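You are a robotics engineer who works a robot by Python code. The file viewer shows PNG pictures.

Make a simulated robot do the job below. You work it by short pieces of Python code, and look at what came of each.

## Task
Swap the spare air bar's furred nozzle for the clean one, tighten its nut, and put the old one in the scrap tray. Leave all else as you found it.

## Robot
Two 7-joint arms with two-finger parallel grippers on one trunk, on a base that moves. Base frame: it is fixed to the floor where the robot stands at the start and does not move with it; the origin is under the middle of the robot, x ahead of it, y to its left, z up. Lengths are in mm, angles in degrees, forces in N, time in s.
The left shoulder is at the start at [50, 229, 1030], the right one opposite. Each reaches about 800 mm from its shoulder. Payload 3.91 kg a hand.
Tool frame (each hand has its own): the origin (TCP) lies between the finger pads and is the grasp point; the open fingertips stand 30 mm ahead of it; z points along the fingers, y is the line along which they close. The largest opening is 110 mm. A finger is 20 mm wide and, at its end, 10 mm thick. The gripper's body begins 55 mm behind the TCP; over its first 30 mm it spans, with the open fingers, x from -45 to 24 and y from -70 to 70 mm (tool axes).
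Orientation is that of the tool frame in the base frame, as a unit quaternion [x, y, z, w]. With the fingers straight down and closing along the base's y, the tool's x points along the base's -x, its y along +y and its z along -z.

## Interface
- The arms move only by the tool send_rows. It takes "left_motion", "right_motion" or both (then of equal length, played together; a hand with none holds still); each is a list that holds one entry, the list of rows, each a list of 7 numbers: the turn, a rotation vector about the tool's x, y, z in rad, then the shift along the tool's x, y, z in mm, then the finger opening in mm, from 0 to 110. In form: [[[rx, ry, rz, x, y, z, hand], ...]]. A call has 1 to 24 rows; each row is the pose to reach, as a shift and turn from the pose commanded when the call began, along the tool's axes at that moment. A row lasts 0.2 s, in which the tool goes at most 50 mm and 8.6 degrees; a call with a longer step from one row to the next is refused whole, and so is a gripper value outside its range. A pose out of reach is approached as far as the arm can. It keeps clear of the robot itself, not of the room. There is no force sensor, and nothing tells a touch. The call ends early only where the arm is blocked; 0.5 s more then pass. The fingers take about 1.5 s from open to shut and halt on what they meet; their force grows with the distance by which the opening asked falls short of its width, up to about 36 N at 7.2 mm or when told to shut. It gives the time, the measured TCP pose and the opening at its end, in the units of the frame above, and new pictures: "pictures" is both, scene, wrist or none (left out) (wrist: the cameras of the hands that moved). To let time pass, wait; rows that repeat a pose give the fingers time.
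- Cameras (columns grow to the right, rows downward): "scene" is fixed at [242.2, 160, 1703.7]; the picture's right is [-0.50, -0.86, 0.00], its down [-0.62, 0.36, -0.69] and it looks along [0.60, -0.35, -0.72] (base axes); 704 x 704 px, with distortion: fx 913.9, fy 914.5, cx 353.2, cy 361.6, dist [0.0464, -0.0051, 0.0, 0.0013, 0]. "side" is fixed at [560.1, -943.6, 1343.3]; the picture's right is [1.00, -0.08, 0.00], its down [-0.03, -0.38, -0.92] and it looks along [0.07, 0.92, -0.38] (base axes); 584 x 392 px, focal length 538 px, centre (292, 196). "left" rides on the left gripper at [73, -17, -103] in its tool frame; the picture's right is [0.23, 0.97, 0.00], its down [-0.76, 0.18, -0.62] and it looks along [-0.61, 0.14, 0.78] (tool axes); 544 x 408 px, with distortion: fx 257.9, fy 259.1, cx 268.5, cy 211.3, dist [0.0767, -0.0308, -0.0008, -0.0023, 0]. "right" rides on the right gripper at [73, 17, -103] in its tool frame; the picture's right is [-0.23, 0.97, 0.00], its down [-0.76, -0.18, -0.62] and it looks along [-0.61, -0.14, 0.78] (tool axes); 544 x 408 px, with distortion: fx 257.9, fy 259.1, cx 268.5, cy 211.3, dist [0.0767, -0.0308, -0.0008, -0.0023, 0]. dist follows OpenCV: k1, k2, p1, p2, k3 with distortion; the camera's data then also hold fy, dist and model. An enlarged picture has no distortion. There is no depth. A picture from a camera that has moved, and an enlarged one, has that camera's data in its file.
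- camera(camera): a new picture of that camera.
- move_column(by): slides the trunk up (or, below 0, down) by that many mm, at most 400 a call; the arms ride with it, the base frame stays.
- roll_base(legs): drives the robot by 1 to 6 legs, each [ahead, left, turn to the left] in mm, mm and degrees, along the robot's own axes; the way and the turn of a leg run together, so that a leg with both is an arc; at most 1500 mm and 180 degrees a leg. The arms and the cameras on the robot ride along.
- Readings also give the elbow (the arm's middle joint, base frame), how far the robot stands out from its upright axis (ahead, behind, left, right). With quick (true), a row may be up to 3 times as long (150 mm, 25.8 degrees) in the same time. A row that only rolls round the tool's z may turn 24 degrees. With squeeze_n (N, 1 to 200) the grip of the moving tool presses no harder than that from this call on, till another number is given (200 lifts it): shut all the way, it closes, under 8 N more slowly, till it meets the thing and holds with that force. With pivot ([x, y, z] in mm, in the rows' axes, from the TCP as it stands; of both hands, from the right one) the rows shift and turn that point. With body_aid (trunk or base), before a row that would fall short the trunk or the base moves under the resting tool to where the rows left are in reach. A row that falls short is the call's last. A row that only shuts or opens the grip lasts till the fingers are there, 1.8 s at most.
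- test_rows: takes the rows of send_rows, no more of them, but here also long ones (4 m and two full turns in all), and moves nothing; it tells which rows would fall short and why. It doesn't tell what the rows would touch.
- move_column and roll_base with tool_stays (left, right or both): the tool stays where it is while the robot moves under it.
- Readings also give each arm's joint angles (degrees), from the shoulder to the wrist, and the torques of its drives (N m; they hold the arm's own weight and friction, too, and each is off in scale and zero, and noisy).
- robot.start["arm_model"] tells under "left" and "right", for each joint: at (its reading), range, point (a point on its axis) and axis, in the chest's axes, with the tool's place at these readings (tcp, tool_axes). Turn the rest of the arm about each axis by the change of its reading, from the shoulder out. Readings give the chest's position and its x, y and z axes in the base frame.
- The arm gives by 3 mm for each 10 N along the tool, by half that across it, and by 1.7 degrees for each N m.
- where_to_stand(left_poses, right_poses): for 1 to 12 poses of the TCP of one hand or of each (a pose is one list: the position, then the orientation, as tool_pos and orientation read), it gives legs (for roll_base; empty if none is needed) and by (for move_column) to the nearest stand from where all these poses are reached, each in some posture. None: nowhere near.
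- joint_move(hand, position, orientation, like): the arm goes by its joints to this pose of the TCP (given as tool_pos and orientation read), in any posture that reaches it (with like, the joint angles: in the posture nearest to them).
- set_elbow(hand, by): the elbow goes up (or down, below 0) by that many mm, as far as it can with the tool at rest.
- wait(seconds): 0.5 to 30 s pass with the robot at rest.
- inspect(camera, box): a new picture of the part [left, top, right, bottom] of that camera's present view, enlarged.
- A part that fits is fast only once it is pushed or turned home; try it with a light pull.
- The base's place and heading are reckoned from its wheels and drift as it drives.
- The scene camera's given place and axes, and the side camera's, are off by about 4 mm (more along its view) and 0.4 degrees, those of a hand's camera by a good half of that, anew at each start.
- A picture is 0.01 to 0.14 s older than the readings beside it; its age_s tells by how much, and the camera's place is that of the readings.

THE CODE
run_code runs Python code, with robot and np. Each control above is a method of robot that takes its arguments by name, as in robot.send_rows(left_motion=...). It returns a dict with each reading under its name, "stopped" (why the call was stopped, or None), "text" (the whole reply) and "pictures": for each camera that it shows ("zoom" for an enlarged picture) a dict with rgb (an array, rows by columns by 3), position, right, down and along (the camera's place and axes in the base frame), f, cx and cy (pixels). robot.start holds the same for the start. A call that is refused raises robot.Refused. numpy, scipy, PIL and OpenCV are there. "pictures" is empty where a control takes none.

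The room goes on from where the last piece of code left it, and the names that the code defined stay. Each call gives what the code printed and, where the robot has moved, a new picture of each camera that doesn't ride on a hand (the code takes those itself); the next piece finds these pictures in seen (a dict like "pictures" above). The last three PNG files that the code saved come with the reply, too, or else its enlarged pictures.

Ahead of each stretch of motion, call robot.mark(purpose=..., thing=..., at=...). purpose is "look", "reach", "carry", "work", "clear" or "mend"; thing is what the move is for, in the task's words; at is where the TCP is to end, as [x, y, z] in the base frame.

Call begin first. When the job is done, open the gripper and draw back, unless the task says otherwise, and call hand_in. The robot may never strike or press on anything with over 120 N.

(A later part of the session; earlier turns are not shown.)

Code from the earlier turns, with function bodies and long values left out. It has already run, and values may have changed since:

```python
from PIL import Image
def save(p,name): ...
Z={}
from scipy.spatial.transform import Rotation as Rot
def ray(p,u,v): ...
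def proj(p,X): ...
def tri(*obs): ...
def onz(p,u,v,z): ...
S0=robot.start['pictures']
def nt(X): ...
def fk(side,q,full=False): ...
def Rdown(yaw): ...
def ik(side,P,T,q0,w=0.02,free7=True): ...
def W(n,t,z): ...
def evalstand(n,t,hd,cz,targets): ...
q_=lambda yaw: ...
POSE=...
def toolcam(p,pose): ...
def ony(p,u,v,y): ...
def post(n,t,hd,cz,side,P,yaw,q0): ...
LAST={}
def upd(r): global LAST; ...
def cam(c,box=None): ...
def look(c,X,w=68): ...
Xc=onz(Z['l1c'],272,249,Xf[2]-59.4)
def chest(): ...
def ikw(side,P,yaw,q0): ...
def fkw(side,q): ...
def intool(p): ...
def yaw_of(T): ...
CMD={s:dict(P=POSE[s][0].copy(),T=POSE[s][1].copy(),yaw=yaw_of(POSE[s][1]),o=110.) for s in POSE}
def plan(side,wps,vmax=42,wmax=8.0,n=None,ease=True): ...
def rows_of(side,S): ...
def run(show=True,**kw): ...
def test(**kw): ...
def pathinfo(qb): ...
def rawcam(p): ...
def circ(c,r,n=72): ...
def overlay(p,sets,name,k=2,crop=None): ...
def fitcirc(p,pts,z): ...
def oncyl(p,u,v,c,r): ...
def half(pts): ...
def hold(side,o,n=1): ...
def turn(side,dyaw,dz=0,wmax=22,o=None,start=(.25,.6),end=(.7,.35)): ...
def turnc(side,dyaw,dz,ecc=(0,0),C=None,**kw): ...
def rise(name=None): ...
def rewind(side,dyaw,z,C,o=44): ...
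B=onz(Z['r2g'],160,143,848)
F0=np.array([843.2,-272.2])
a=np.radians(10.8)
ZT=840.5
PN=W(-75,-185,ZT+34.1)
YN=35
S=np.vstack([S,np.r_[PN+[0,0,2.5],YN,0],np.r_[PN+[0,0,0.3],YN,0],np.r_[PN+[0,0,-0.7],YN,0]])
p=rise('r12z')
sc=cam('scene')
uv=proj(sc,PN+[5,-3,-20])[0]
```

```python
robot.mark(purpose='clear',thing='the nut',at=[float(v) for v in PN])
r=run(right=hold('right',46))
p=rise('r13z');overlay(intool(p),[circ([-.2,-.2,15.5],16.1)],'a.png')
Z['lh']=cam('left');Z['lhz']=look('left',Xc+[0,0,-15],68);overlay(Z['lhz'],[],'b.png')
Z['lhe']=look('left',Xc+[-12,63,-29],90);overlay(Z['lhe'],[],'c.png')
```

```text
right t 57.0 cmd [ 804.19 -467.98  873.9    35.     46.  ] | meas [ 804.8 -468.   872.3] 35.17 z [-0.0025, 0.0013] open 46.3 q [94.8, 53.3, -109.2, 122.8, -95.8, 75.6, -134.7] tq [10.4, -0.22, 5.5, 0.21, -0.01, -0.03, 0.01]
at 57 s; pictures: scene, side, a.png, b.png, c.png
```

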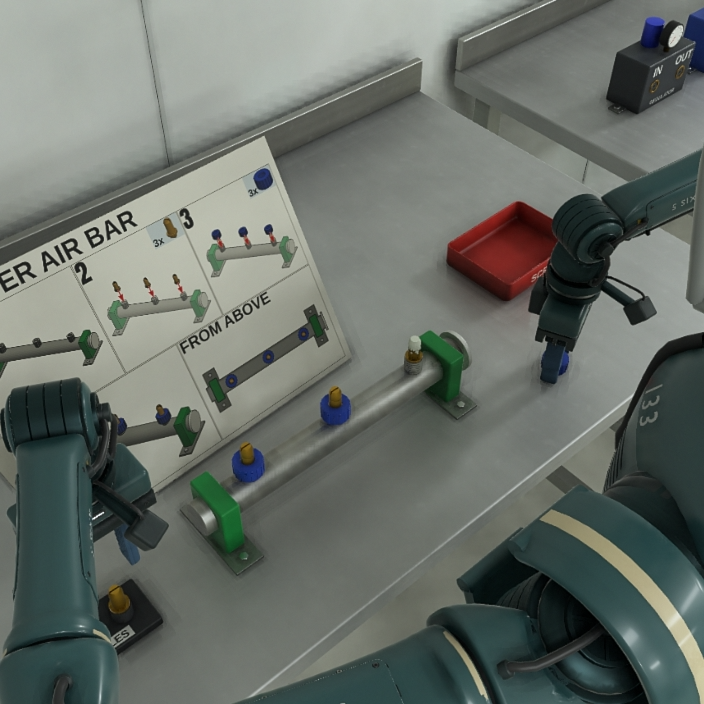

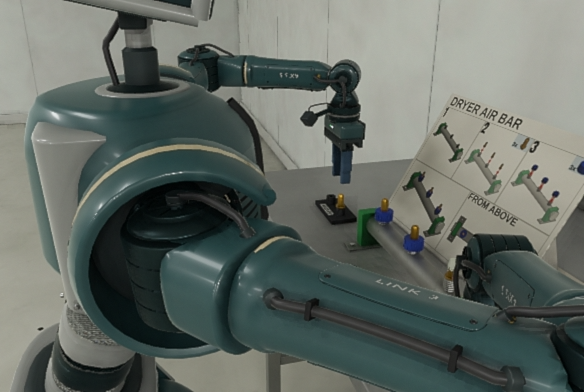

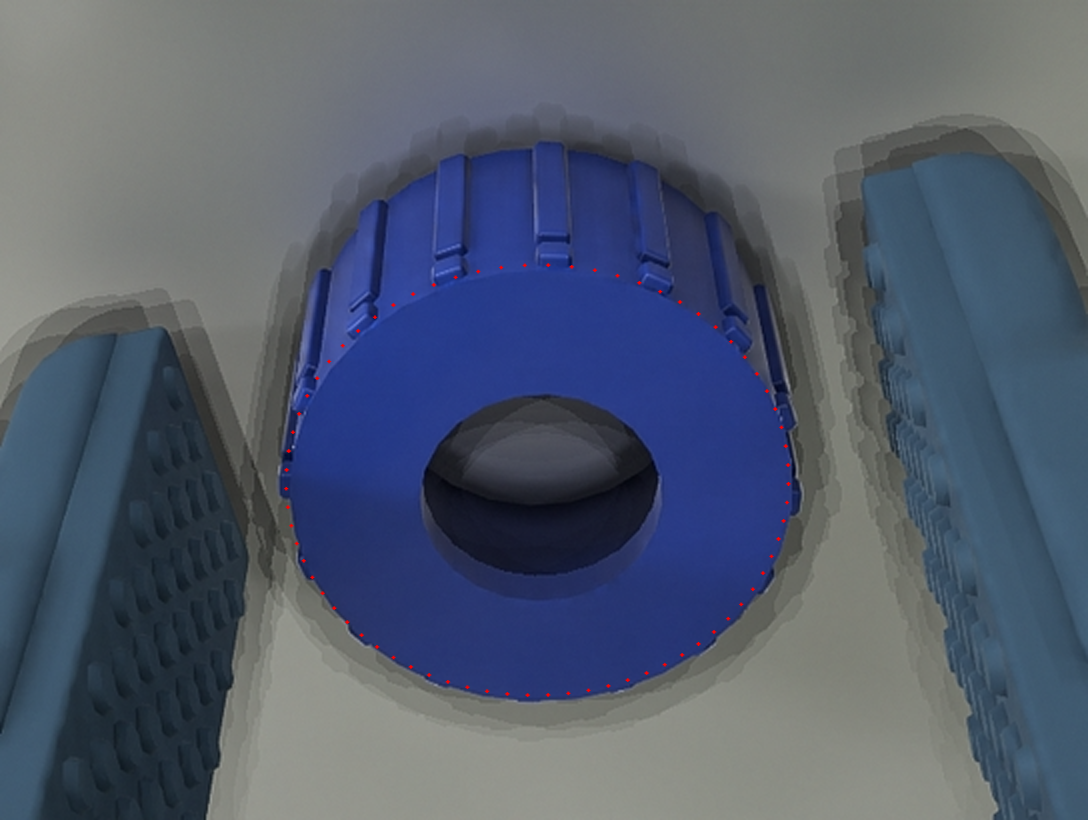

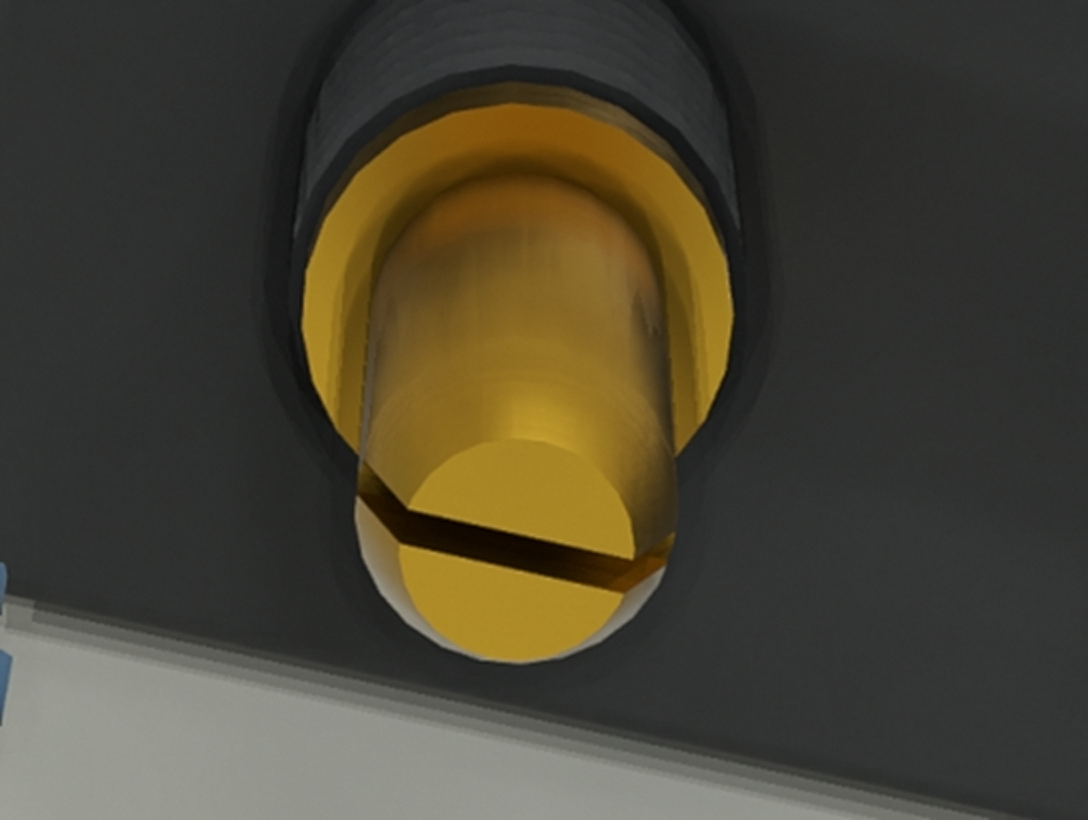

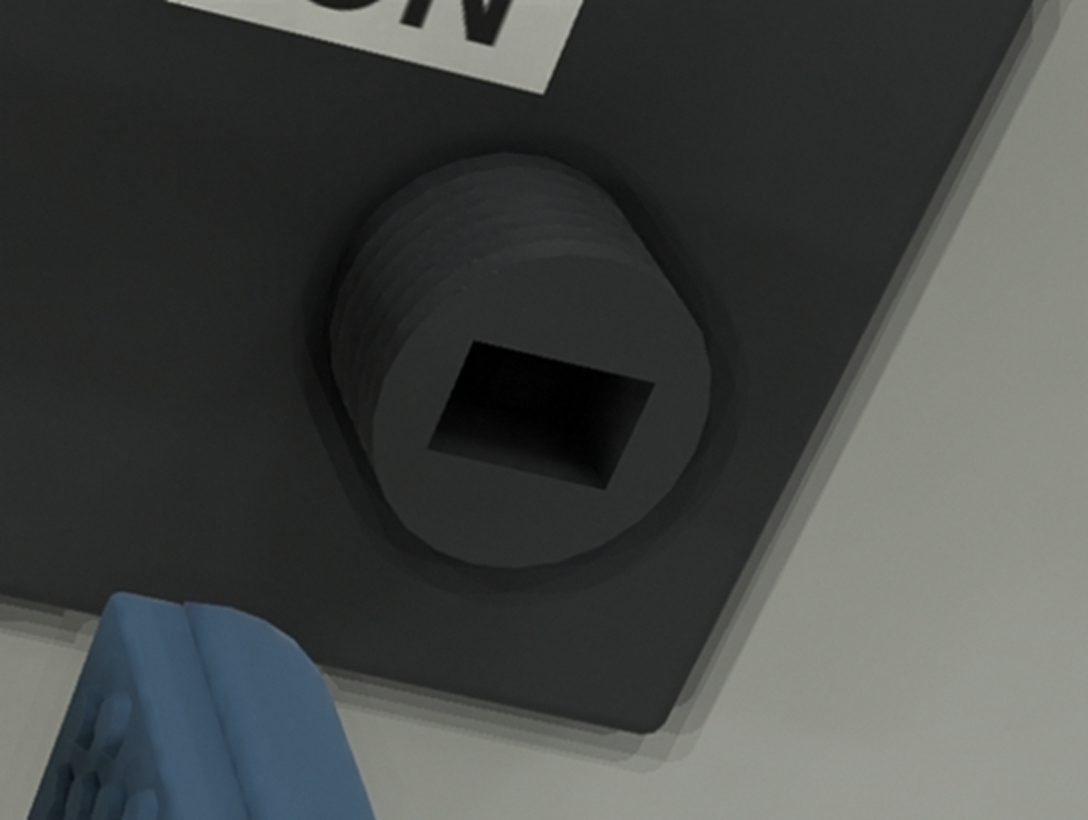

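```python
print(tri((Z['l1c'],272,249),(Z['lhz'],*half([(518,551)])[0])))
print(tri((Z['l1c'],395,251),(Z['lhe'],*half([(541,415)])[0])))
pt=intool(Z['lhz'])
for zt in (65,66.5,68):
    tip=onz(pt,*half([(518,551)])[0],zt)
    print(zt,tip,fitcirc(pt,half([(303,320),(733,318),(518,103),(410,135),(625,135),(330,420),(706,420)]),zt+26))
zt=66.5
for a_,b_ in (((409,510),(633,559)),((401,543),(623,591))):
    A_,B_=[onz(pt,u,v,zt) for u,v in half([a_,b_])];d=B_-A_;print('slit',d,np.degrees(np.arctan2(d[0],d[1])))
pe=intool(Z['lhe'])
Q=np.array([onz(pe,u,v,zt+29) for u,v in half([(474,340),(656,383),(606,490),(428,448)])]);print(Q,Q.mean(0))
for i in range(4):
    d=Q[(i+1)%4]-Q[i];print(np.linalg.norm(d).round(2),np.degrees(np.arctan2(d[0],d[1])).round(2))
print(Z['lhz']['raw'],POSE['left'][0],CMD['left'])
```

```text
(array([745.54, 134.8 , 899.44]), [0.13, 0.13])
(array([732.7 , 196.61, 874.37]), [0.2, 0.2])
65 [-0.99 -1.08 65.  ] (array([-0.98, -1.04, 10.35]), 0.12)
66.5 [-1.64 -0.93 66.5 ] (array([-1.54, -0.91, 10.43]), 0.12)
68 [-2.29 -0.77 68.  ] (array([-2.1 , -0.78, 10.51]), 0.12)
slit [0.01 9.99 0.  ] 0.08375994628046586
slit [0.03 9.94 0.  ] 0.16001527207098046
[[ 2.29 58.1  95.5 ]
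 [ 2.23 71.18 95.5 ]
 [-5.74 71.19 95.5 ]
 [-5.61 58.11 95.5 ]] [-1.71 64.64 95.5 ]
13.08 -0.26
7.97 -89.91
13.09 179.44
7.9 90.06
[ 676.4  106.5 1068. ] [746.5 136.4 964.4] {'P': array([745.58, 135.8 , 965.  ]), 'T': array([[-0.98, -0.19,  0.  ],
       [-0.19,  0.98,  0.  ],
       [ 0.  ,  0.  , -1.  ]]), 'yaw': 10.8, 'o': 39.99999999999999}
at 57 s; pictures: none, as the robot has not moved
```

```python
YO=15
Sr=plan('right',[(PN+[0,0,35],YN,46),(W(-60,-150,975),30,42),(W(-15,-40,1008),20,34),([843.2,-272.15,1000],YO,30),([843.2,-272.15,966],YO,30)],vmax=34)
Sl=plan('left',[([747.0,135.1,935],10.75,32),([747.0,135.1,908.3],10.75,30)],n=len(Sr))
print(Sr);print(test(right=Sr,left=Sl))
robot.mark(purpose='reach',thing='the furred nozzle (right hand) and the clean nozzle (left hand)',at=[843.2,-272.15,966.])
r=run(right=Sr,left=Sl)
p=rise('r14z');overlay(intool(p),[circ([0,0,9],5.4,24),circ([0,0,35],10.4,36)],'a.png')
LBOX=[214,122,324,205]
Z['l2z']=cam('left',LBOX);overlay(intool(Z['l2z']),[circ([0,0,9],5.0,24),circ([0,0,35],10.4,36)],'b.png')
```

```text
[[ 804.19 -467.98  887.62   35.     46.  ]
 [ 804.24 -467.79  913.55   34.97   45.98]
 [ 806.94 -455.61  946.67   33.22   44.58]
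 [ 811.67 -434.06  972.56   30.38   42.31]
 [ 816.88 -409.55  986.52   27.95   40.36]
 [ 823.47 -377.93  997.98   25.42   38.34]
 [ 830.43 -343.33 1005.64   22.66   36.13]
 [ 836.8  -309.65 1007.9    19.51   33.6 ]
 [ 842.96 -273.58 1001.8    15.18   30.14]
 [ 843.2  -272.15  983.2    15.     30.  ]
 [ 843.2  -272.15  966.     15.     30.  ]]
every row is in reach
left t 59.7 cmd [747.   135.1  908.3   10.75  30.  ] | meas [748.  135.8 909.5] 10.67 z [-0.004, -0.0004] open 29.8 q [104.3, 74.3, -112.3, 102.5, -88.0, 81.0, -152.5] tq [8.88, -1.83, 6.59, 0.36, 0.16, 0.01, -0.21]
right t 59.7 cmd [ 843.2  -272.15  966.     15.     30.  ] | meas [ 842.5 -272.3  965.2] 14.95 z [-0.0005, 0.004] open 30.4 q [103.2, 16.3, -101.2, 93.4, -77.8, 81.9, -109.4] tq [13.88, 0.78, 6.13, -1.25, -0.04, -0.12, -0.01]
at 60 s; pictures: scene, side, a.png, b.png
```

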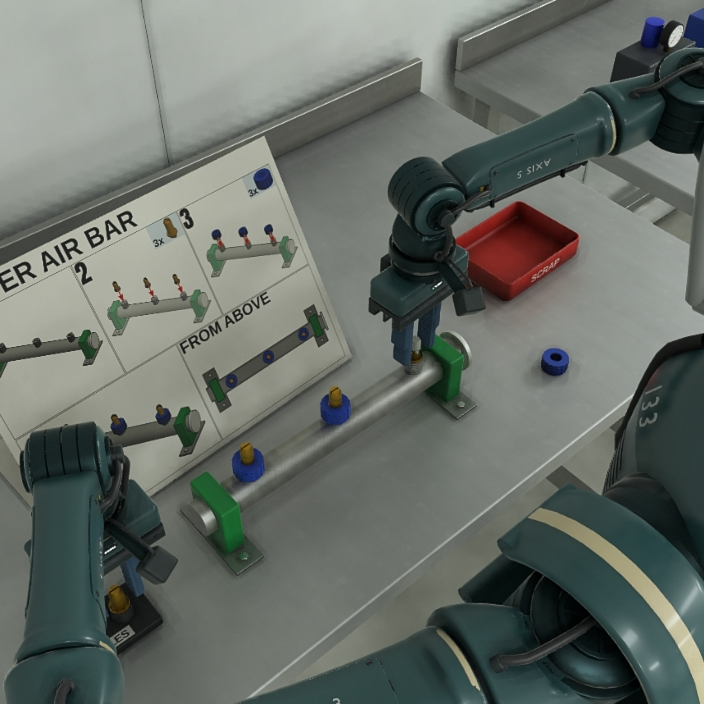

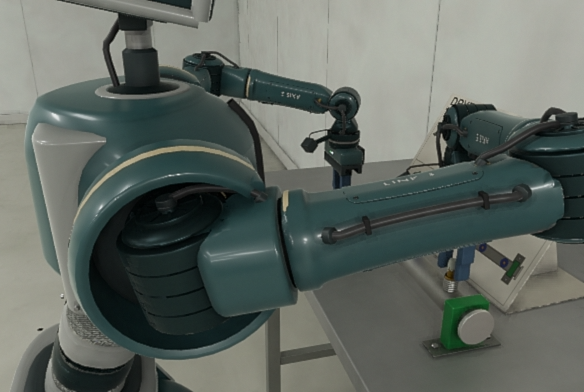

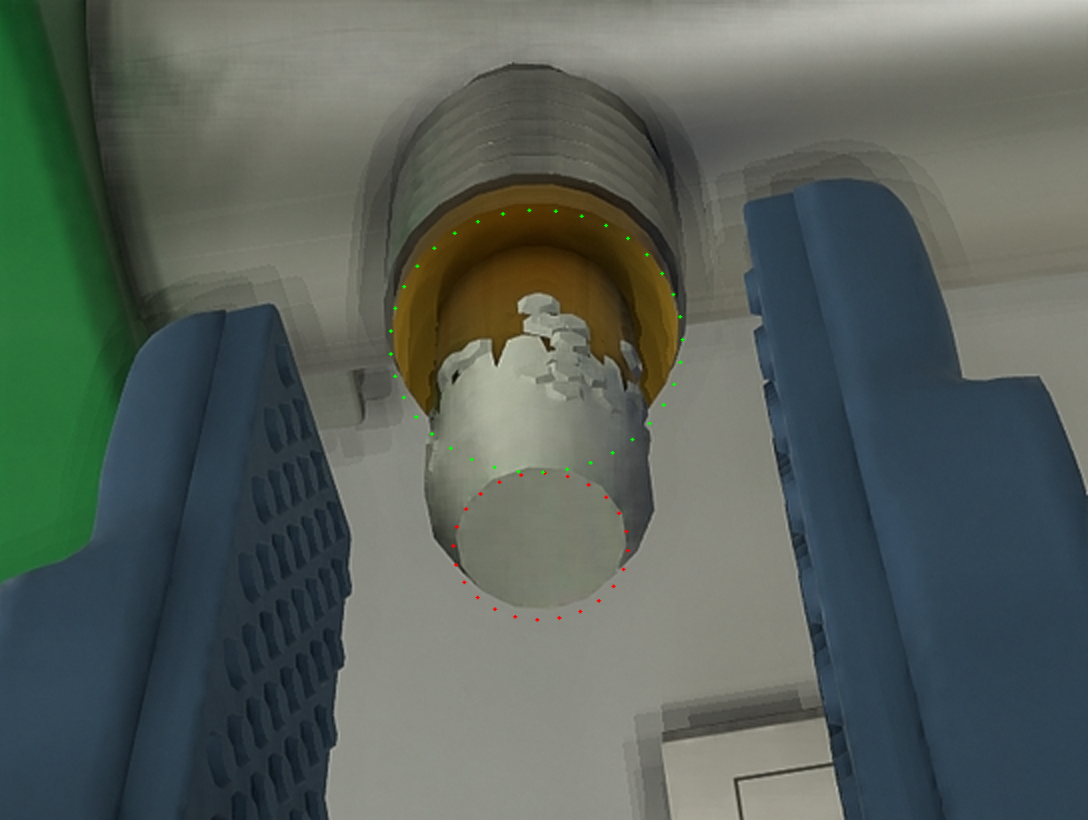

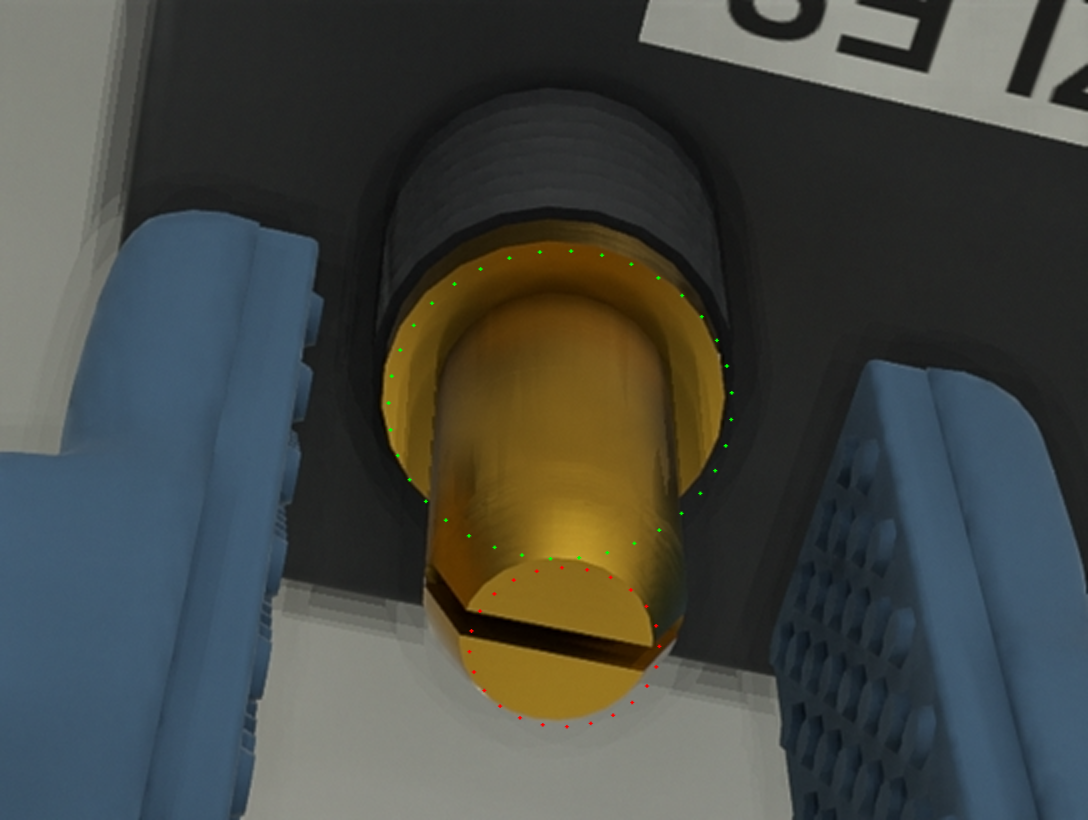

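```python
robot.mark(purpose='reach',thing='the furred nozzle and the clean nozzle',at=[843.2,-272.15,966.])
Sl=hold('left',0);Sl[0,:2]+=[-0.1,-0.5]
r=run(right=hold('right',0,4),left=np.vstack([Sl]*4))
Z['l3z']=cam('left',LBOX)
robot.mark(purpose='carry',thing='the furred nozzle and the clean nozzle, out of their slots',at=[843.2,-272.15,1002.])
def lift(side,dzs):
    c=CMD[side];return np.array([np.r_[c['P']+[0,0,d],c['yaw'],c['o']] for d in dzs])
r=run(right=lift('right',[1.5,4,8,13,21,30,36]),left=lift('left',[1.5,4,8,13,22,34,42]))
Z['r15z']=cam('right',[208,92,338,190]);save(Z['r15z'],'a.png')
Z['l4z']=cam('left',[214,92,324,175]);Z['l4n']=cam('left',LBOX);overlay(Z['l4z'],[],'b.png')
save(cam('side',[305,160,405,230]),'c.png')
```

```text
left t 61.0 cmd [746.9  134.6  908.3   10.75   0.  ] | meas [746.2 135.6 909. ] 10.67 z [-0.0022, 0.0018] open 12.6 q [104.3, 74.4, -112.3, 102.7, -88.1, 81.0, -152.3] tq [8.56, -1.88, 6.36, 1.02, 0.26, 0.13, -0.18]
right t 61.0 cmd [ 843.2  -272.15  966.     15.      0.  ] | meas [ 842.7 -272.3  965.2] 14.95 z [-0.0005, 0.004] open 12.3 q [103.2, 16.3, -101.2, 93.4, -77.8, 81.9, -109.4] tq [13.66, 0.02, 6.11, -1.49, -0.02, -0.09, 0.02]
left t 62.8 cmd [746.9  134.6  950.3   10.75   0.  ] | meas [747.4 134.2 950.9] 10.67 z [-0.0022, 0.0018] open 12.6 q [107.9, 74.7, -108.8, 103.0, -85.8, 87.6, -152.4] tq [8.81, -1.81, 6.91, 0.66, 0.07, -0.01, -0.2]
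right t 62.8 cmd [ 843.2  -272.15 1002.     15.      0.  ] | meas [ 842.4 -272.3 1001.4] 14.95 z [-0.0005, 0.004] open 12.3 q [106.1, 16.5, -98.5, 92.6, -74.8, 85.5, -110.1] tq [13.93, 0.81, 6.35, -2.0, -0.02, -0.03, 0.01]
at 63 s; pictures: scene, side, a.png, b.png, c.png
```

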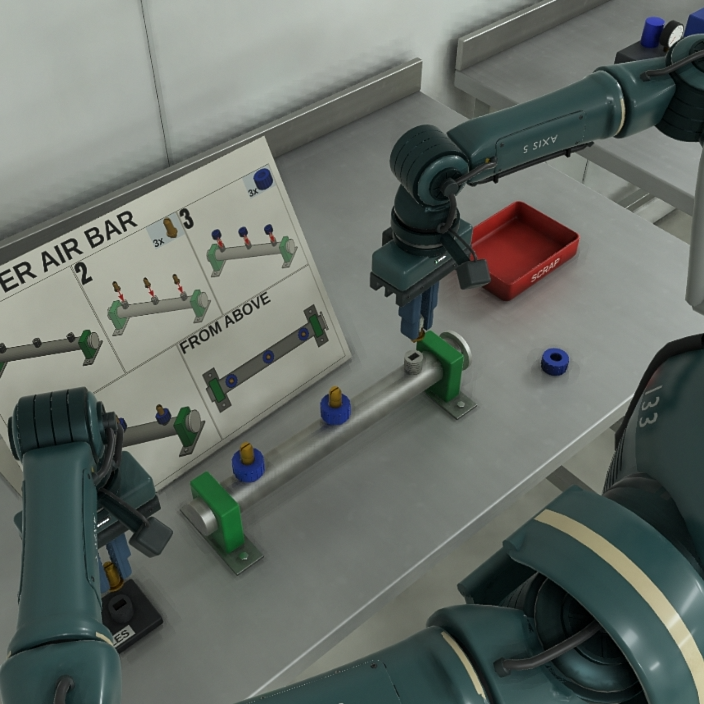

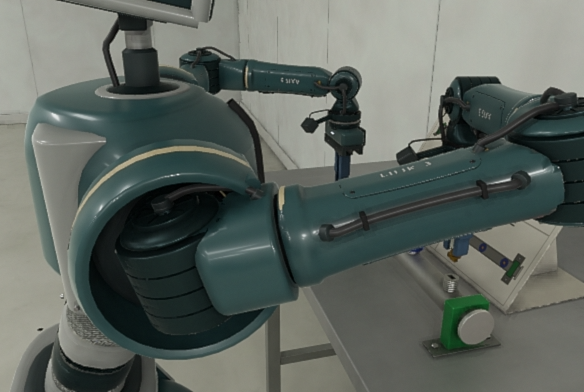

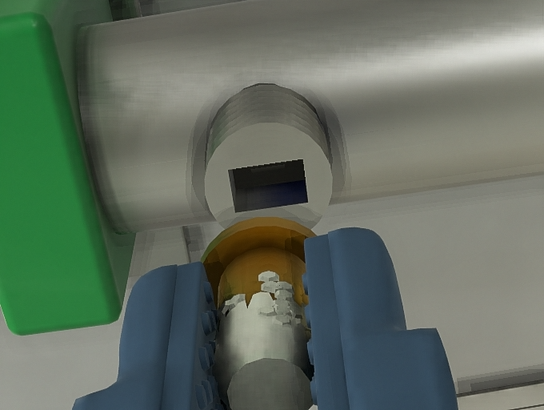

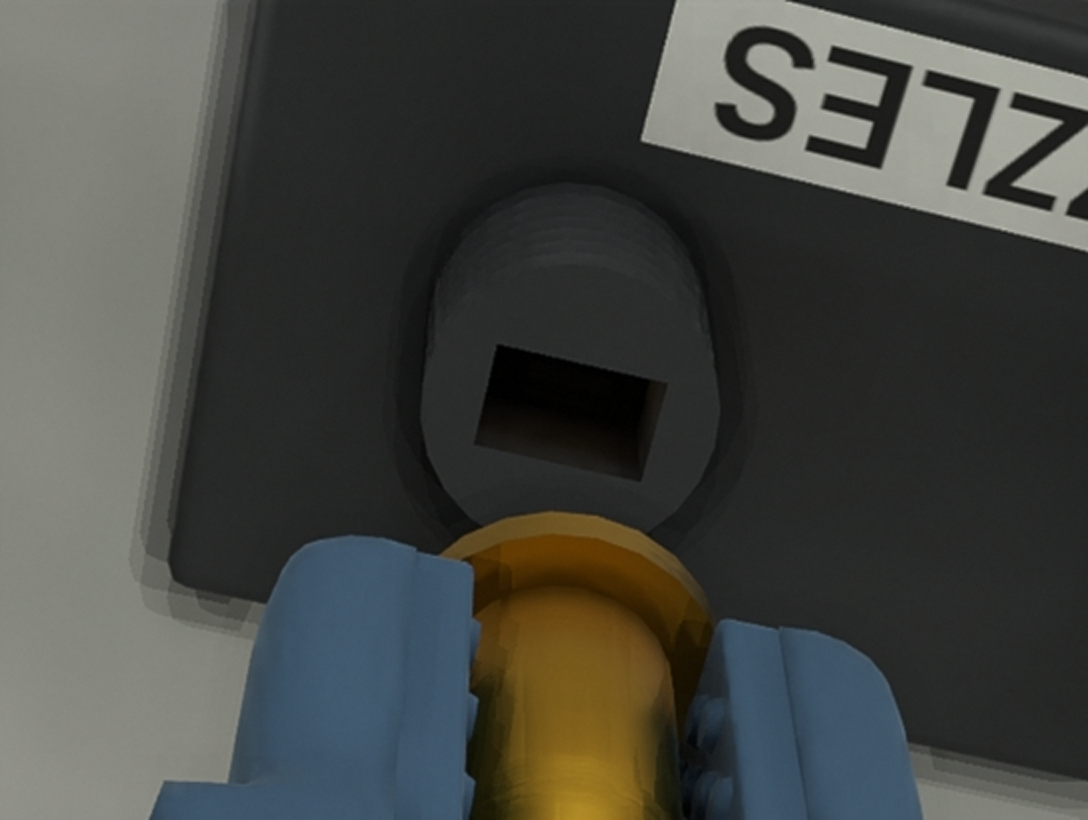

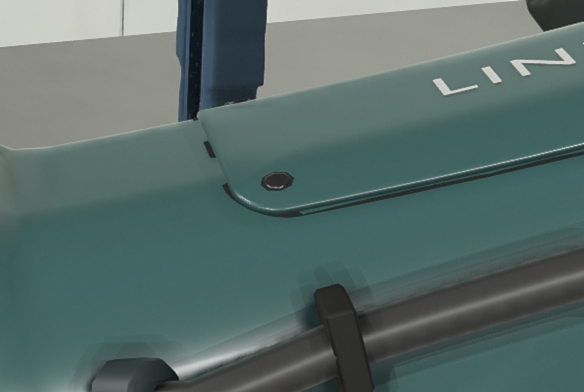

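```python
def slot(p,pts,z):
    Q=np.array([onz(p,u,v,z) for u,v in pts])
    d1=(Q[1]-Q[0]+Q[2]-Q[3])/2;d2=(Q[3]-Q[0]+Q[2]-Q[1])/2
    return 'centre',Q.mean(0),'long',round(np.linalg.norm(d1),2),'short',round(np.linalg.norm(d2),2),'angle',round(np.degrees(np.arctan2(d1[0],d1[1])),2),round(np.degrees(np.arctan2(d2[1],-d2[0])),2)
for z in (73,74,75): print(slot(intool(Z['r15z']),[(228,169),(303.3,159),(307,203),(234,212.5)],z))
for z in (79,80,81): print(slot(intool(Z['l4z']),half([(497,344),(668,383),(641,482),(475,444)]),z))
Z['s15']=cam('side',[405,235,505,305]);save(Z['s15'],'c.png')
overlay(intool(Z['l4n']),[circ([0,0,9],5.0,24),circ([0,0,35],10.4,36)],'b.png')
overlay(intool(Z['l3z']),[circ([0,0,9],5.0,24),circ([0,0,35],10.4,36)],'a.png')
```

```text
('centre', array([ 0.37,  0.54, 73.  ]), 'long', np.float64(12.68), 'short', np.float64(7.78), 'angle', np.float64(-5.34), np.float64(-6.59))
('centre', array([-0.04,  0.46, 74.  ]), 'long', np.float64(12.75), 'short', np.float64(7.83), 'angle', np.float64(-5.34), np.float64(-6.59))
('centre', array([-0.45,  0.37, 75.  ]), 'long', np.float64(12.82), 'short', np.float64(7.87), 'angle', np.float64(-5.34), np.float64(-6.59))
('centre', array([ 0.37,  1.14, 79.  ]), 'long', np.float64(12.81), 'short', np.float64(7.81), 'angle', np.float64(-0.18), np.float64(0.19))
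('centre', array([-0.02,  1.24, 80.  ]), 'long', np.float64(12.88), 'short', np.float64(7.85), 'angle', np.float64(-0.18), np.float64(0.19))
('centre', array([-0.41,  1.35, 81.  ]), 'long', np.float64(12.95), 'short', np.float64(7.89), 'angle', np.float64(-0.18), np.float64(0.19))
at 63 s; pictures: c.png, b.png, a.png
```

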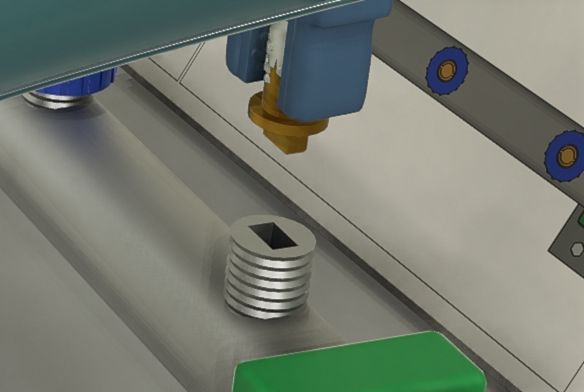

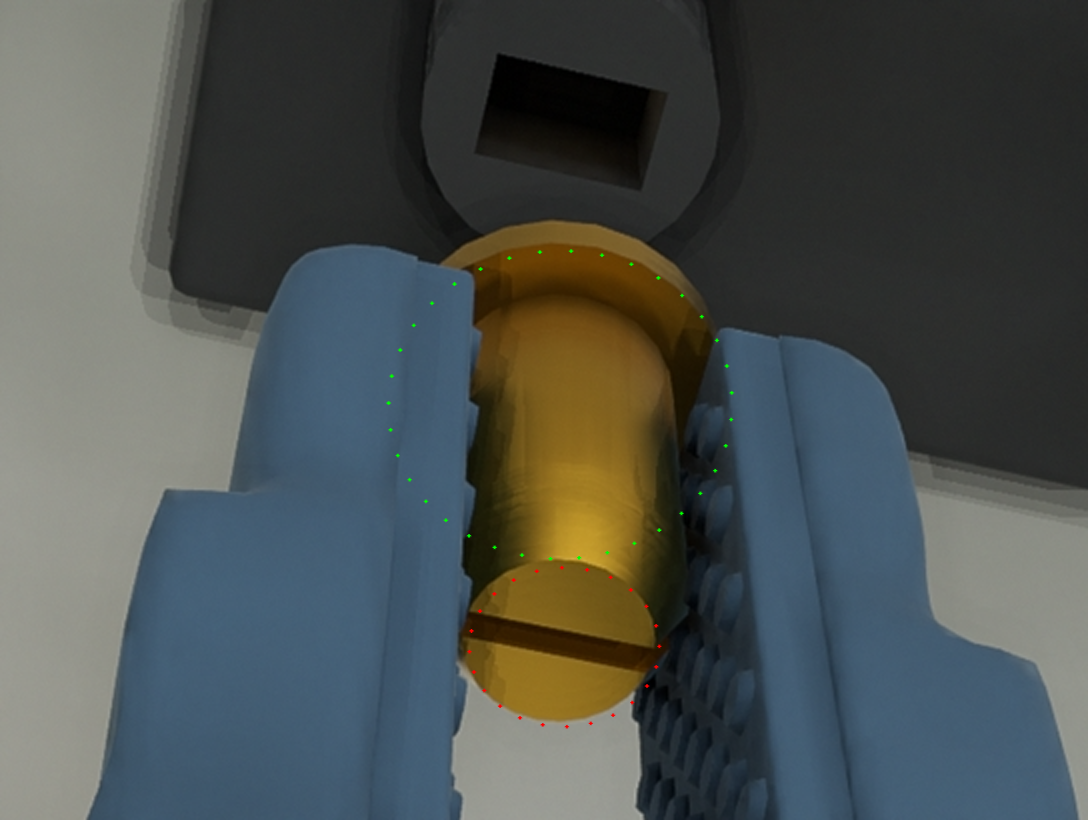

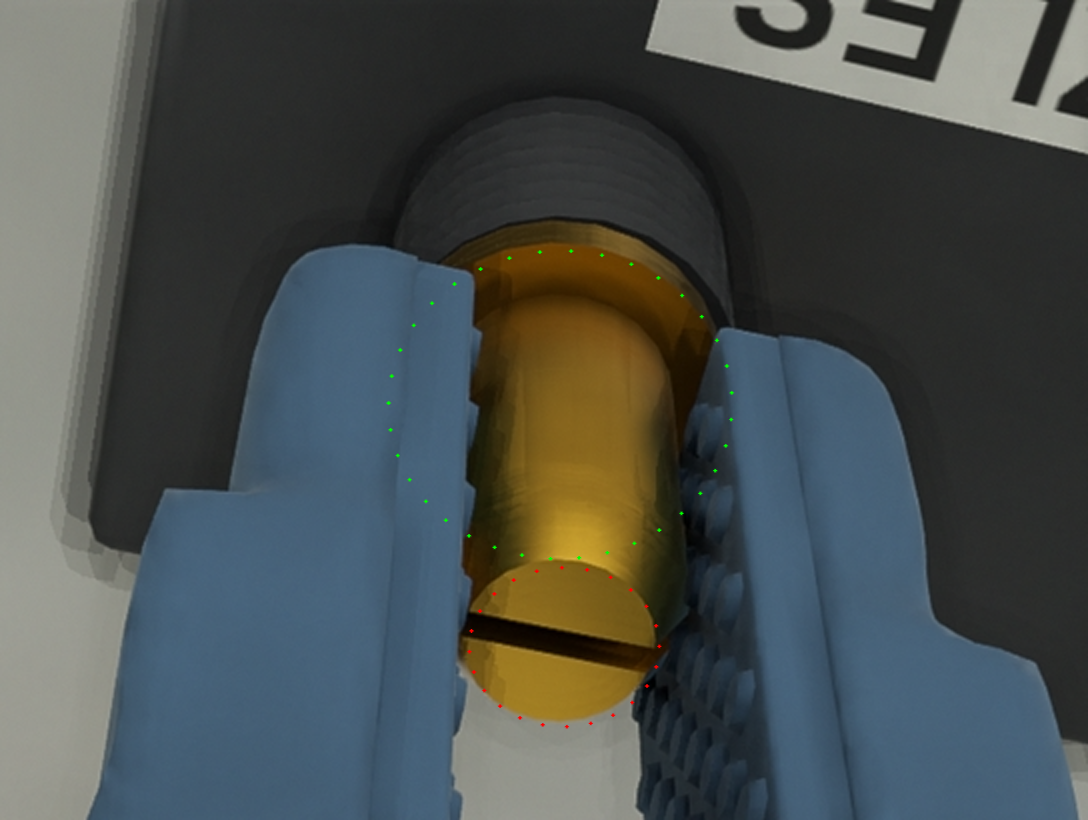

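```python
Q=[]
for obs in ([('l1',(19,88)),('r1',(253,141)),],[('l1',(123,104)),('r1',(328,125)),('rh',(323,69))],[('l1',(42,150)),('r1',(267,192)),('rh',(462,126))],[('r1',(334,178)),('rh',(436,1))]):
    X,e=tri(*[(Z[k],*uv) for k,uv in obs]);print(X,e,nt(X));Q.append(X)
print(np.mean(Q,0))
sc0=S0['scene']
off=np.r_[F0,957]-onz(Z['a'],265,169,962);print(off)
print([ (onz(Z['tray'],*uv,876)+off).round(0) for uv in [(58,326),(365,138),(635,290),(325,503)]])
print(tri((Z['r1'],253,141),(Z['r1'],253,141.1)) if 0 else '')
```

```text
[ 954.77 -635.08  878.52] [5.67, 5.67] [  41.6  -377.36]
[ 933.28 -487.26  852.92] [3.88, 2.38, 3.08] [  48.18 -228.13]
[1077.75 -615.29  871.5 ] [0.74, 1.06, 1.47] [ 166.11 -380.96]
[1041.99 -467.28  883.52] [2.86, 2.86] [ 158.71 -228.87]
[1001.95 -551.23  871.62]
[-10.56   5.67  -5.  ]
[array([1052., -468.,  871.]), array([1083., -616.,  871.]), array([ 972., -642.,  871.]), array([ 939., -490.,  871.])]
at 63 s; pictures: none, as the robot has not moved
```

```python
PT=np.array([1005.,-550,891.5])
Sr=plan('right',[([895,-370,1010],8,0),([985,-515,965],-2,0),(PT+[0,0,28],-5,0),(PT,-5,0)],vmax=34)
Sr=np.vstack([Sr[:-1],Sr[-1]+[0,0,3,0,0],Sr[-1]])
Sl=plan('left',[(W(-30,360,1005),10.6,0),(W(-35,200,1030),10.2,0),(W(-12,45,1022),9.8,0),(W(0,0,1008),9.8,0)],vmax=36)
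print(len(Sr),len(Sl));print(Sl);print(test(right=Sr,left=Sl))
robot.mark(purpose='carry',thing='the furred nozzle to the scrap tray (right hand), the clean nozzle to the air bar (left hand)',at=[float(v) for v in PT])
r=run(right=Sr,left=Sl)
Z['r16']=cam('right');save(Z['r16'],'r.png')
Z['l5z']=cam('left',[214,92,324,175]);overlay(Z['l5z'],[],'b.png')
```

```text
14 14
[[ 746.62  125.    962.71   10.73    0.  ]
 [ 746.34  104.59  985.84   10.67    0.  ]
 [ 746.27   76.5  1004.76   10.6     0.  ]
 [ 748.05   44.58 1013.88   10.52    0.  ]
 [ 752.87    9.25 1021.33   10.43    0.  ]
 [ 759.68  -27.65 1026.71   10.34    0.  ]
 [ 767.4   -64.31 1029.61   10.25    0.  ]
 [ 775.45  -99.32 1029.89   10.15    0.  ]
 [ 785.76 -134.03 1029.02   10.03    0.  ]
 [ 798.   -168.46 1027.3     9.92    0.  ]
 [ 811.34 -202.23 1024.77    9.83    0.  ]
 [ 825.   -234.95 1021.3     9.8     0.  ]
 [ 836.92 -259.97 1013.13    9.8     0.  ]
 [ 843.2  -272.2  1008.      9.8     0.  ]]
every row is in reach
left t 66.1 cmd [ 843.2 -272.2 1008.     9.8    0. ] | meas [ 842.3 -271.3 1008.3] 9.87 z [-0.0003, 0.004] open 0.0 q [107.8, 11.1, -99.6, 88.2, -72.5, 84.9, -105.8] tq [13.92, 1.11, 6.53, -0.54, 0.03, -0.09, -0.18]
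right t 66.1 cmd [1005.  -550.   891.5   -5.     0. ] | meas [1007.2 -549.9  892.1] -4.81 z [-0.0021, -0.0019] open 12.3 q [94.9, 45.0, -107.4, 73.8, -82.7, 77.9, -137.2] tq [14.16, -1.1, 6.17, -1.27, 0.08, 0.06, -0.02]
at 66 s; pictures: scene, side, r.png, b.png
```

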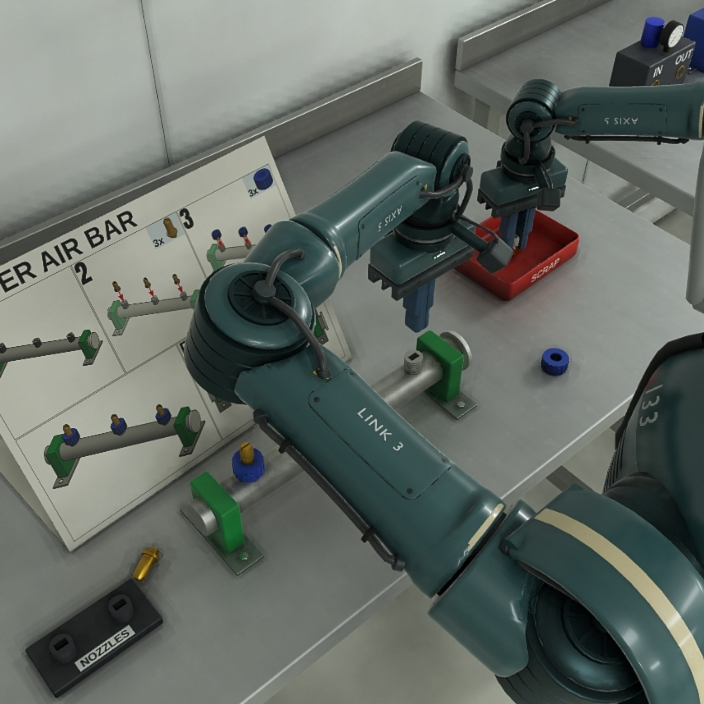

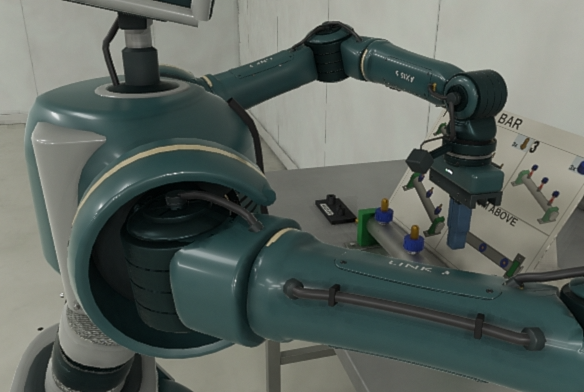

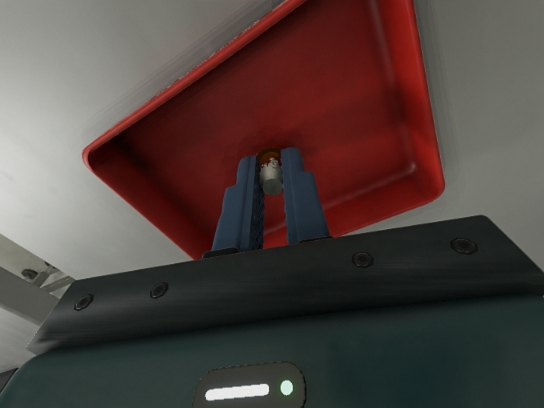

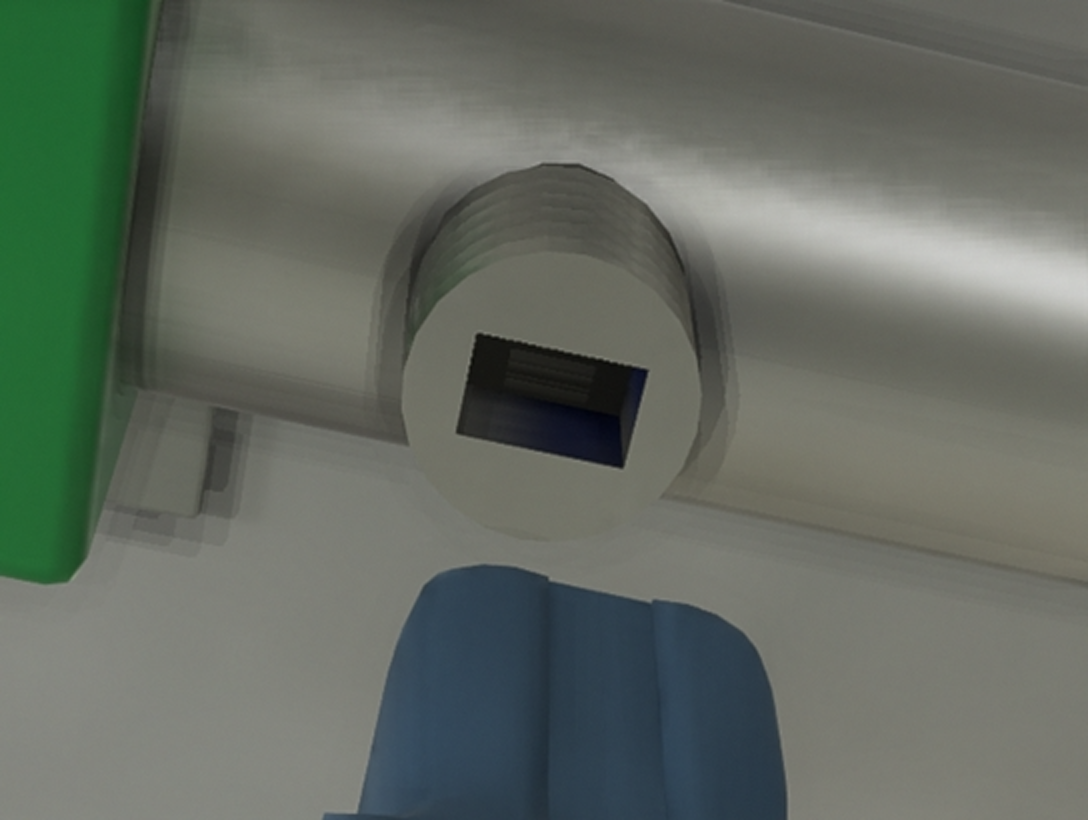

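```python
Z['sf']=cam('scene',[90,507,206,623]);save(Z['sf'],'a.png');print(Z['sf']['f'])
Z['df']=cam('side',[305,170,403,236]);save(Z['df'],'b.png')
Z['lf']=cam('left');save(Z['lf'],'l.png')
print(LAST['text'])
```

```text
5566.6
time: 66.1
left_tool_pos: [842.3, -271.3, 1008.3]
left_orientation: [-0.086, 0.996, 0.002, 0.0]
left_opening: 0.0
left_joint angles: [107.8, 11.1, -99.6, 88.2, -72.5, 84.9, -105.8]
left_joint torques: [13.92, 1.11, 6.53, -0.54, 0.03, -0.09, -0.18]
left_elbow: [694.1, -10.5, 1218.3]
right_tool_pos: [1007.2, -549.9, 892.1]
right_orientation: [0.042, 0.999, -0.001, -0.001]
right_opening: 12.3
right_joint angles: [94.9, 45.0, -107.4, 73.8, -82.7, 77.9, -137.2]
right_joint torques: [14.16, -1.1, 6.17, -1.27, 0.08, 0.06, -0.02]
right_elbow: [764.1, -715.6, 1143.5]
left joints allow a turn about the tool's z of: [60.0, -310.0]
right joints allow a turn about the tool's z of: [310.0, -30.0]
trunk travel left (down, up): [-348.0, 155.0]
robot x, y, heading: [405.6, -338.2, 10.5]
stands out: [600.0, 295.0, 328.0, 502.0]
chest position: [406.2, -338.7, 1130.3]
chest axes: [[0.9831, 0.1831, 0.0], [-0.1831, 0.9831, 0.0], [0.0, 0.0, 1.0]]
at 66 s; pictures: a.png, b.png, l.png
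```

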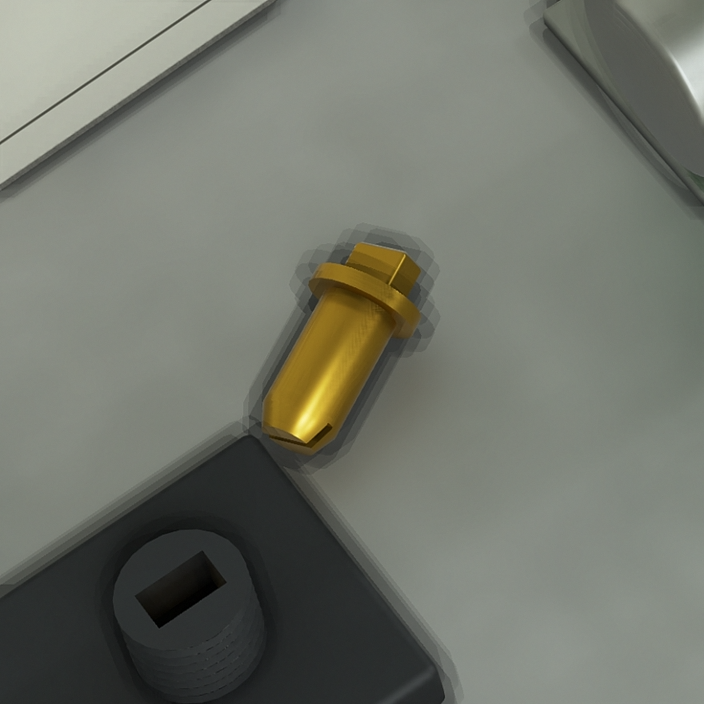

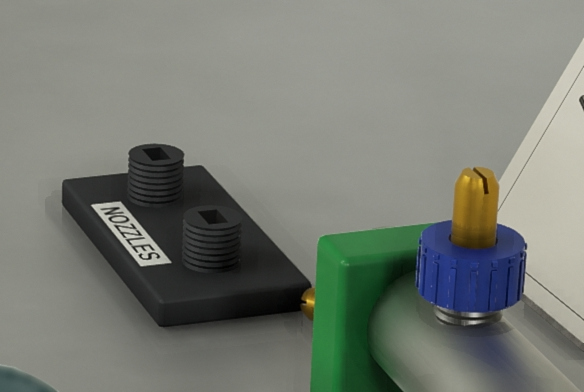

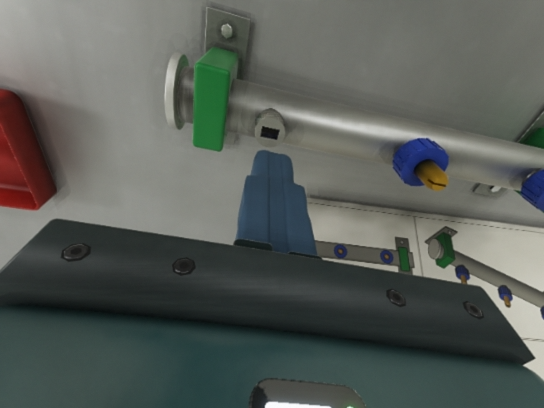

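```python
H0=np.array([746.5,135.6,870.3])
sf=dict(Z['sf']);dlt=H0-onz(sf,181,589,H0[2]+5.5);print(dlt)
sf['position']=np.array(sf['position'])+dlt
print('slot',slot(sf,[(135,596),(204,551),(227,582),(158,628)],870.3))
for uv in [(252,433),(444,690),(0,588)]: print('holder top',onz(sf,*uv,850.5),nt(onz(sf,*uv,850.5)))
for uv in [(2,190),(275,3)]: print('card foot',onz(sf,*uv,841),nt(onz(sf,*uv,841)))
print('plate corner',nt(onz(sf,545,15,843.5)),nt(onz(sf,700,200,843.5)))
# nozzle model: axis s from collar underside (0) to tip (29); key to -8
def nozzle_pts(P,R):
    out=[]
    for s,r in ((0,10.4),(3,10.4),(3,7),(24,7),(29,5)):
        c=circ([0,0,s],r,28);out.append(P+c@R.T)
    K=np.array([[x,y,z] for x in (-3.6,3.6) for y in np.linspace(-6.1,6.1,7) for z in (0,-8)]+[[x,y,z] for x in (-3.6,3.6) for y in (-6.1,6.1) for z in np.linspace(0,-8,5)])
    out.append(P+K@R.T)
    out.append(P+np.array([[0,y,29] for y in np.linspace(-5,5,8)])@R.T)
    return out
def lying(x,y,az,roll,ZT=840.5):
    t=np.arctan2(10.4-7,24-3)
    ax=np.array([np.cos(np.radians(az))*np.cos(t),np.sin(np.radians(az))*np.cos(t),-np.sin(t)])
    h=np.array([-np.sin(np.radians(az)),np.cos(np.radians(az)),0]);v=np.cross(h,ax)
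    R=np.c_[v,h,ax]@Rot.from_euler('z',roll,degrees=True).as_matrix()
    return np.array([x,y,ZT+10.4*np.cos(t)+3*np.sin(t)]),R
A=onz(sf,366,296,851);B=onz(sf,292,443,846.5);print(A,B,np.degrees(np.arctan2(*(B-A)[[1,0]])),np.linalg.norm(B-A))
az=np.degrees(np.arctan2(*(B-A)[[1,0]]))
for i,roll in enumerate((-30,30)):
    P,R=lying(A[0],A[1],az,roll);overlay(sf,nozzle_pts(P,R),'ab'[i]+'.png',k=3,crop=(230,210,470,480))
im=Image.fromarray(sf['rgb']).crop((230,210,470,480)).resize((960,1080),Image.BICUBIC);im.save('c.png')
```

```text
[-10.38   5.24  -5.5 ]
slot ('centre', array([746.47, 135.6 , 870.3 ]), 'long', np.float64(12.9), 'short', np.float64(7.47), 'angle', np.float64(170.24), np.float64(-9.75))
holder top [780.98 113.93 850.5 ] [ 11.23 390.95]
holder top [719.17 103.61 850.5 ] [-51.41 392.4 ]
holder top [774.31 161.19 850.5 ] [ 13.53 438.62]
card foot [856.73 134.6  841.  ] [ 89.52 397.06]
card foot [870.42  77.46 841.  ] [ 92.26 338.36]
plate corner [ 55.54 302.78] [  3.79 303.97]
[796.38  86.95 851.  ] [778.25 108.41 846.5 ] 130.19466864388812 28.451100299588038
at 66 s; pictures: a.png, b.png, c.png
```

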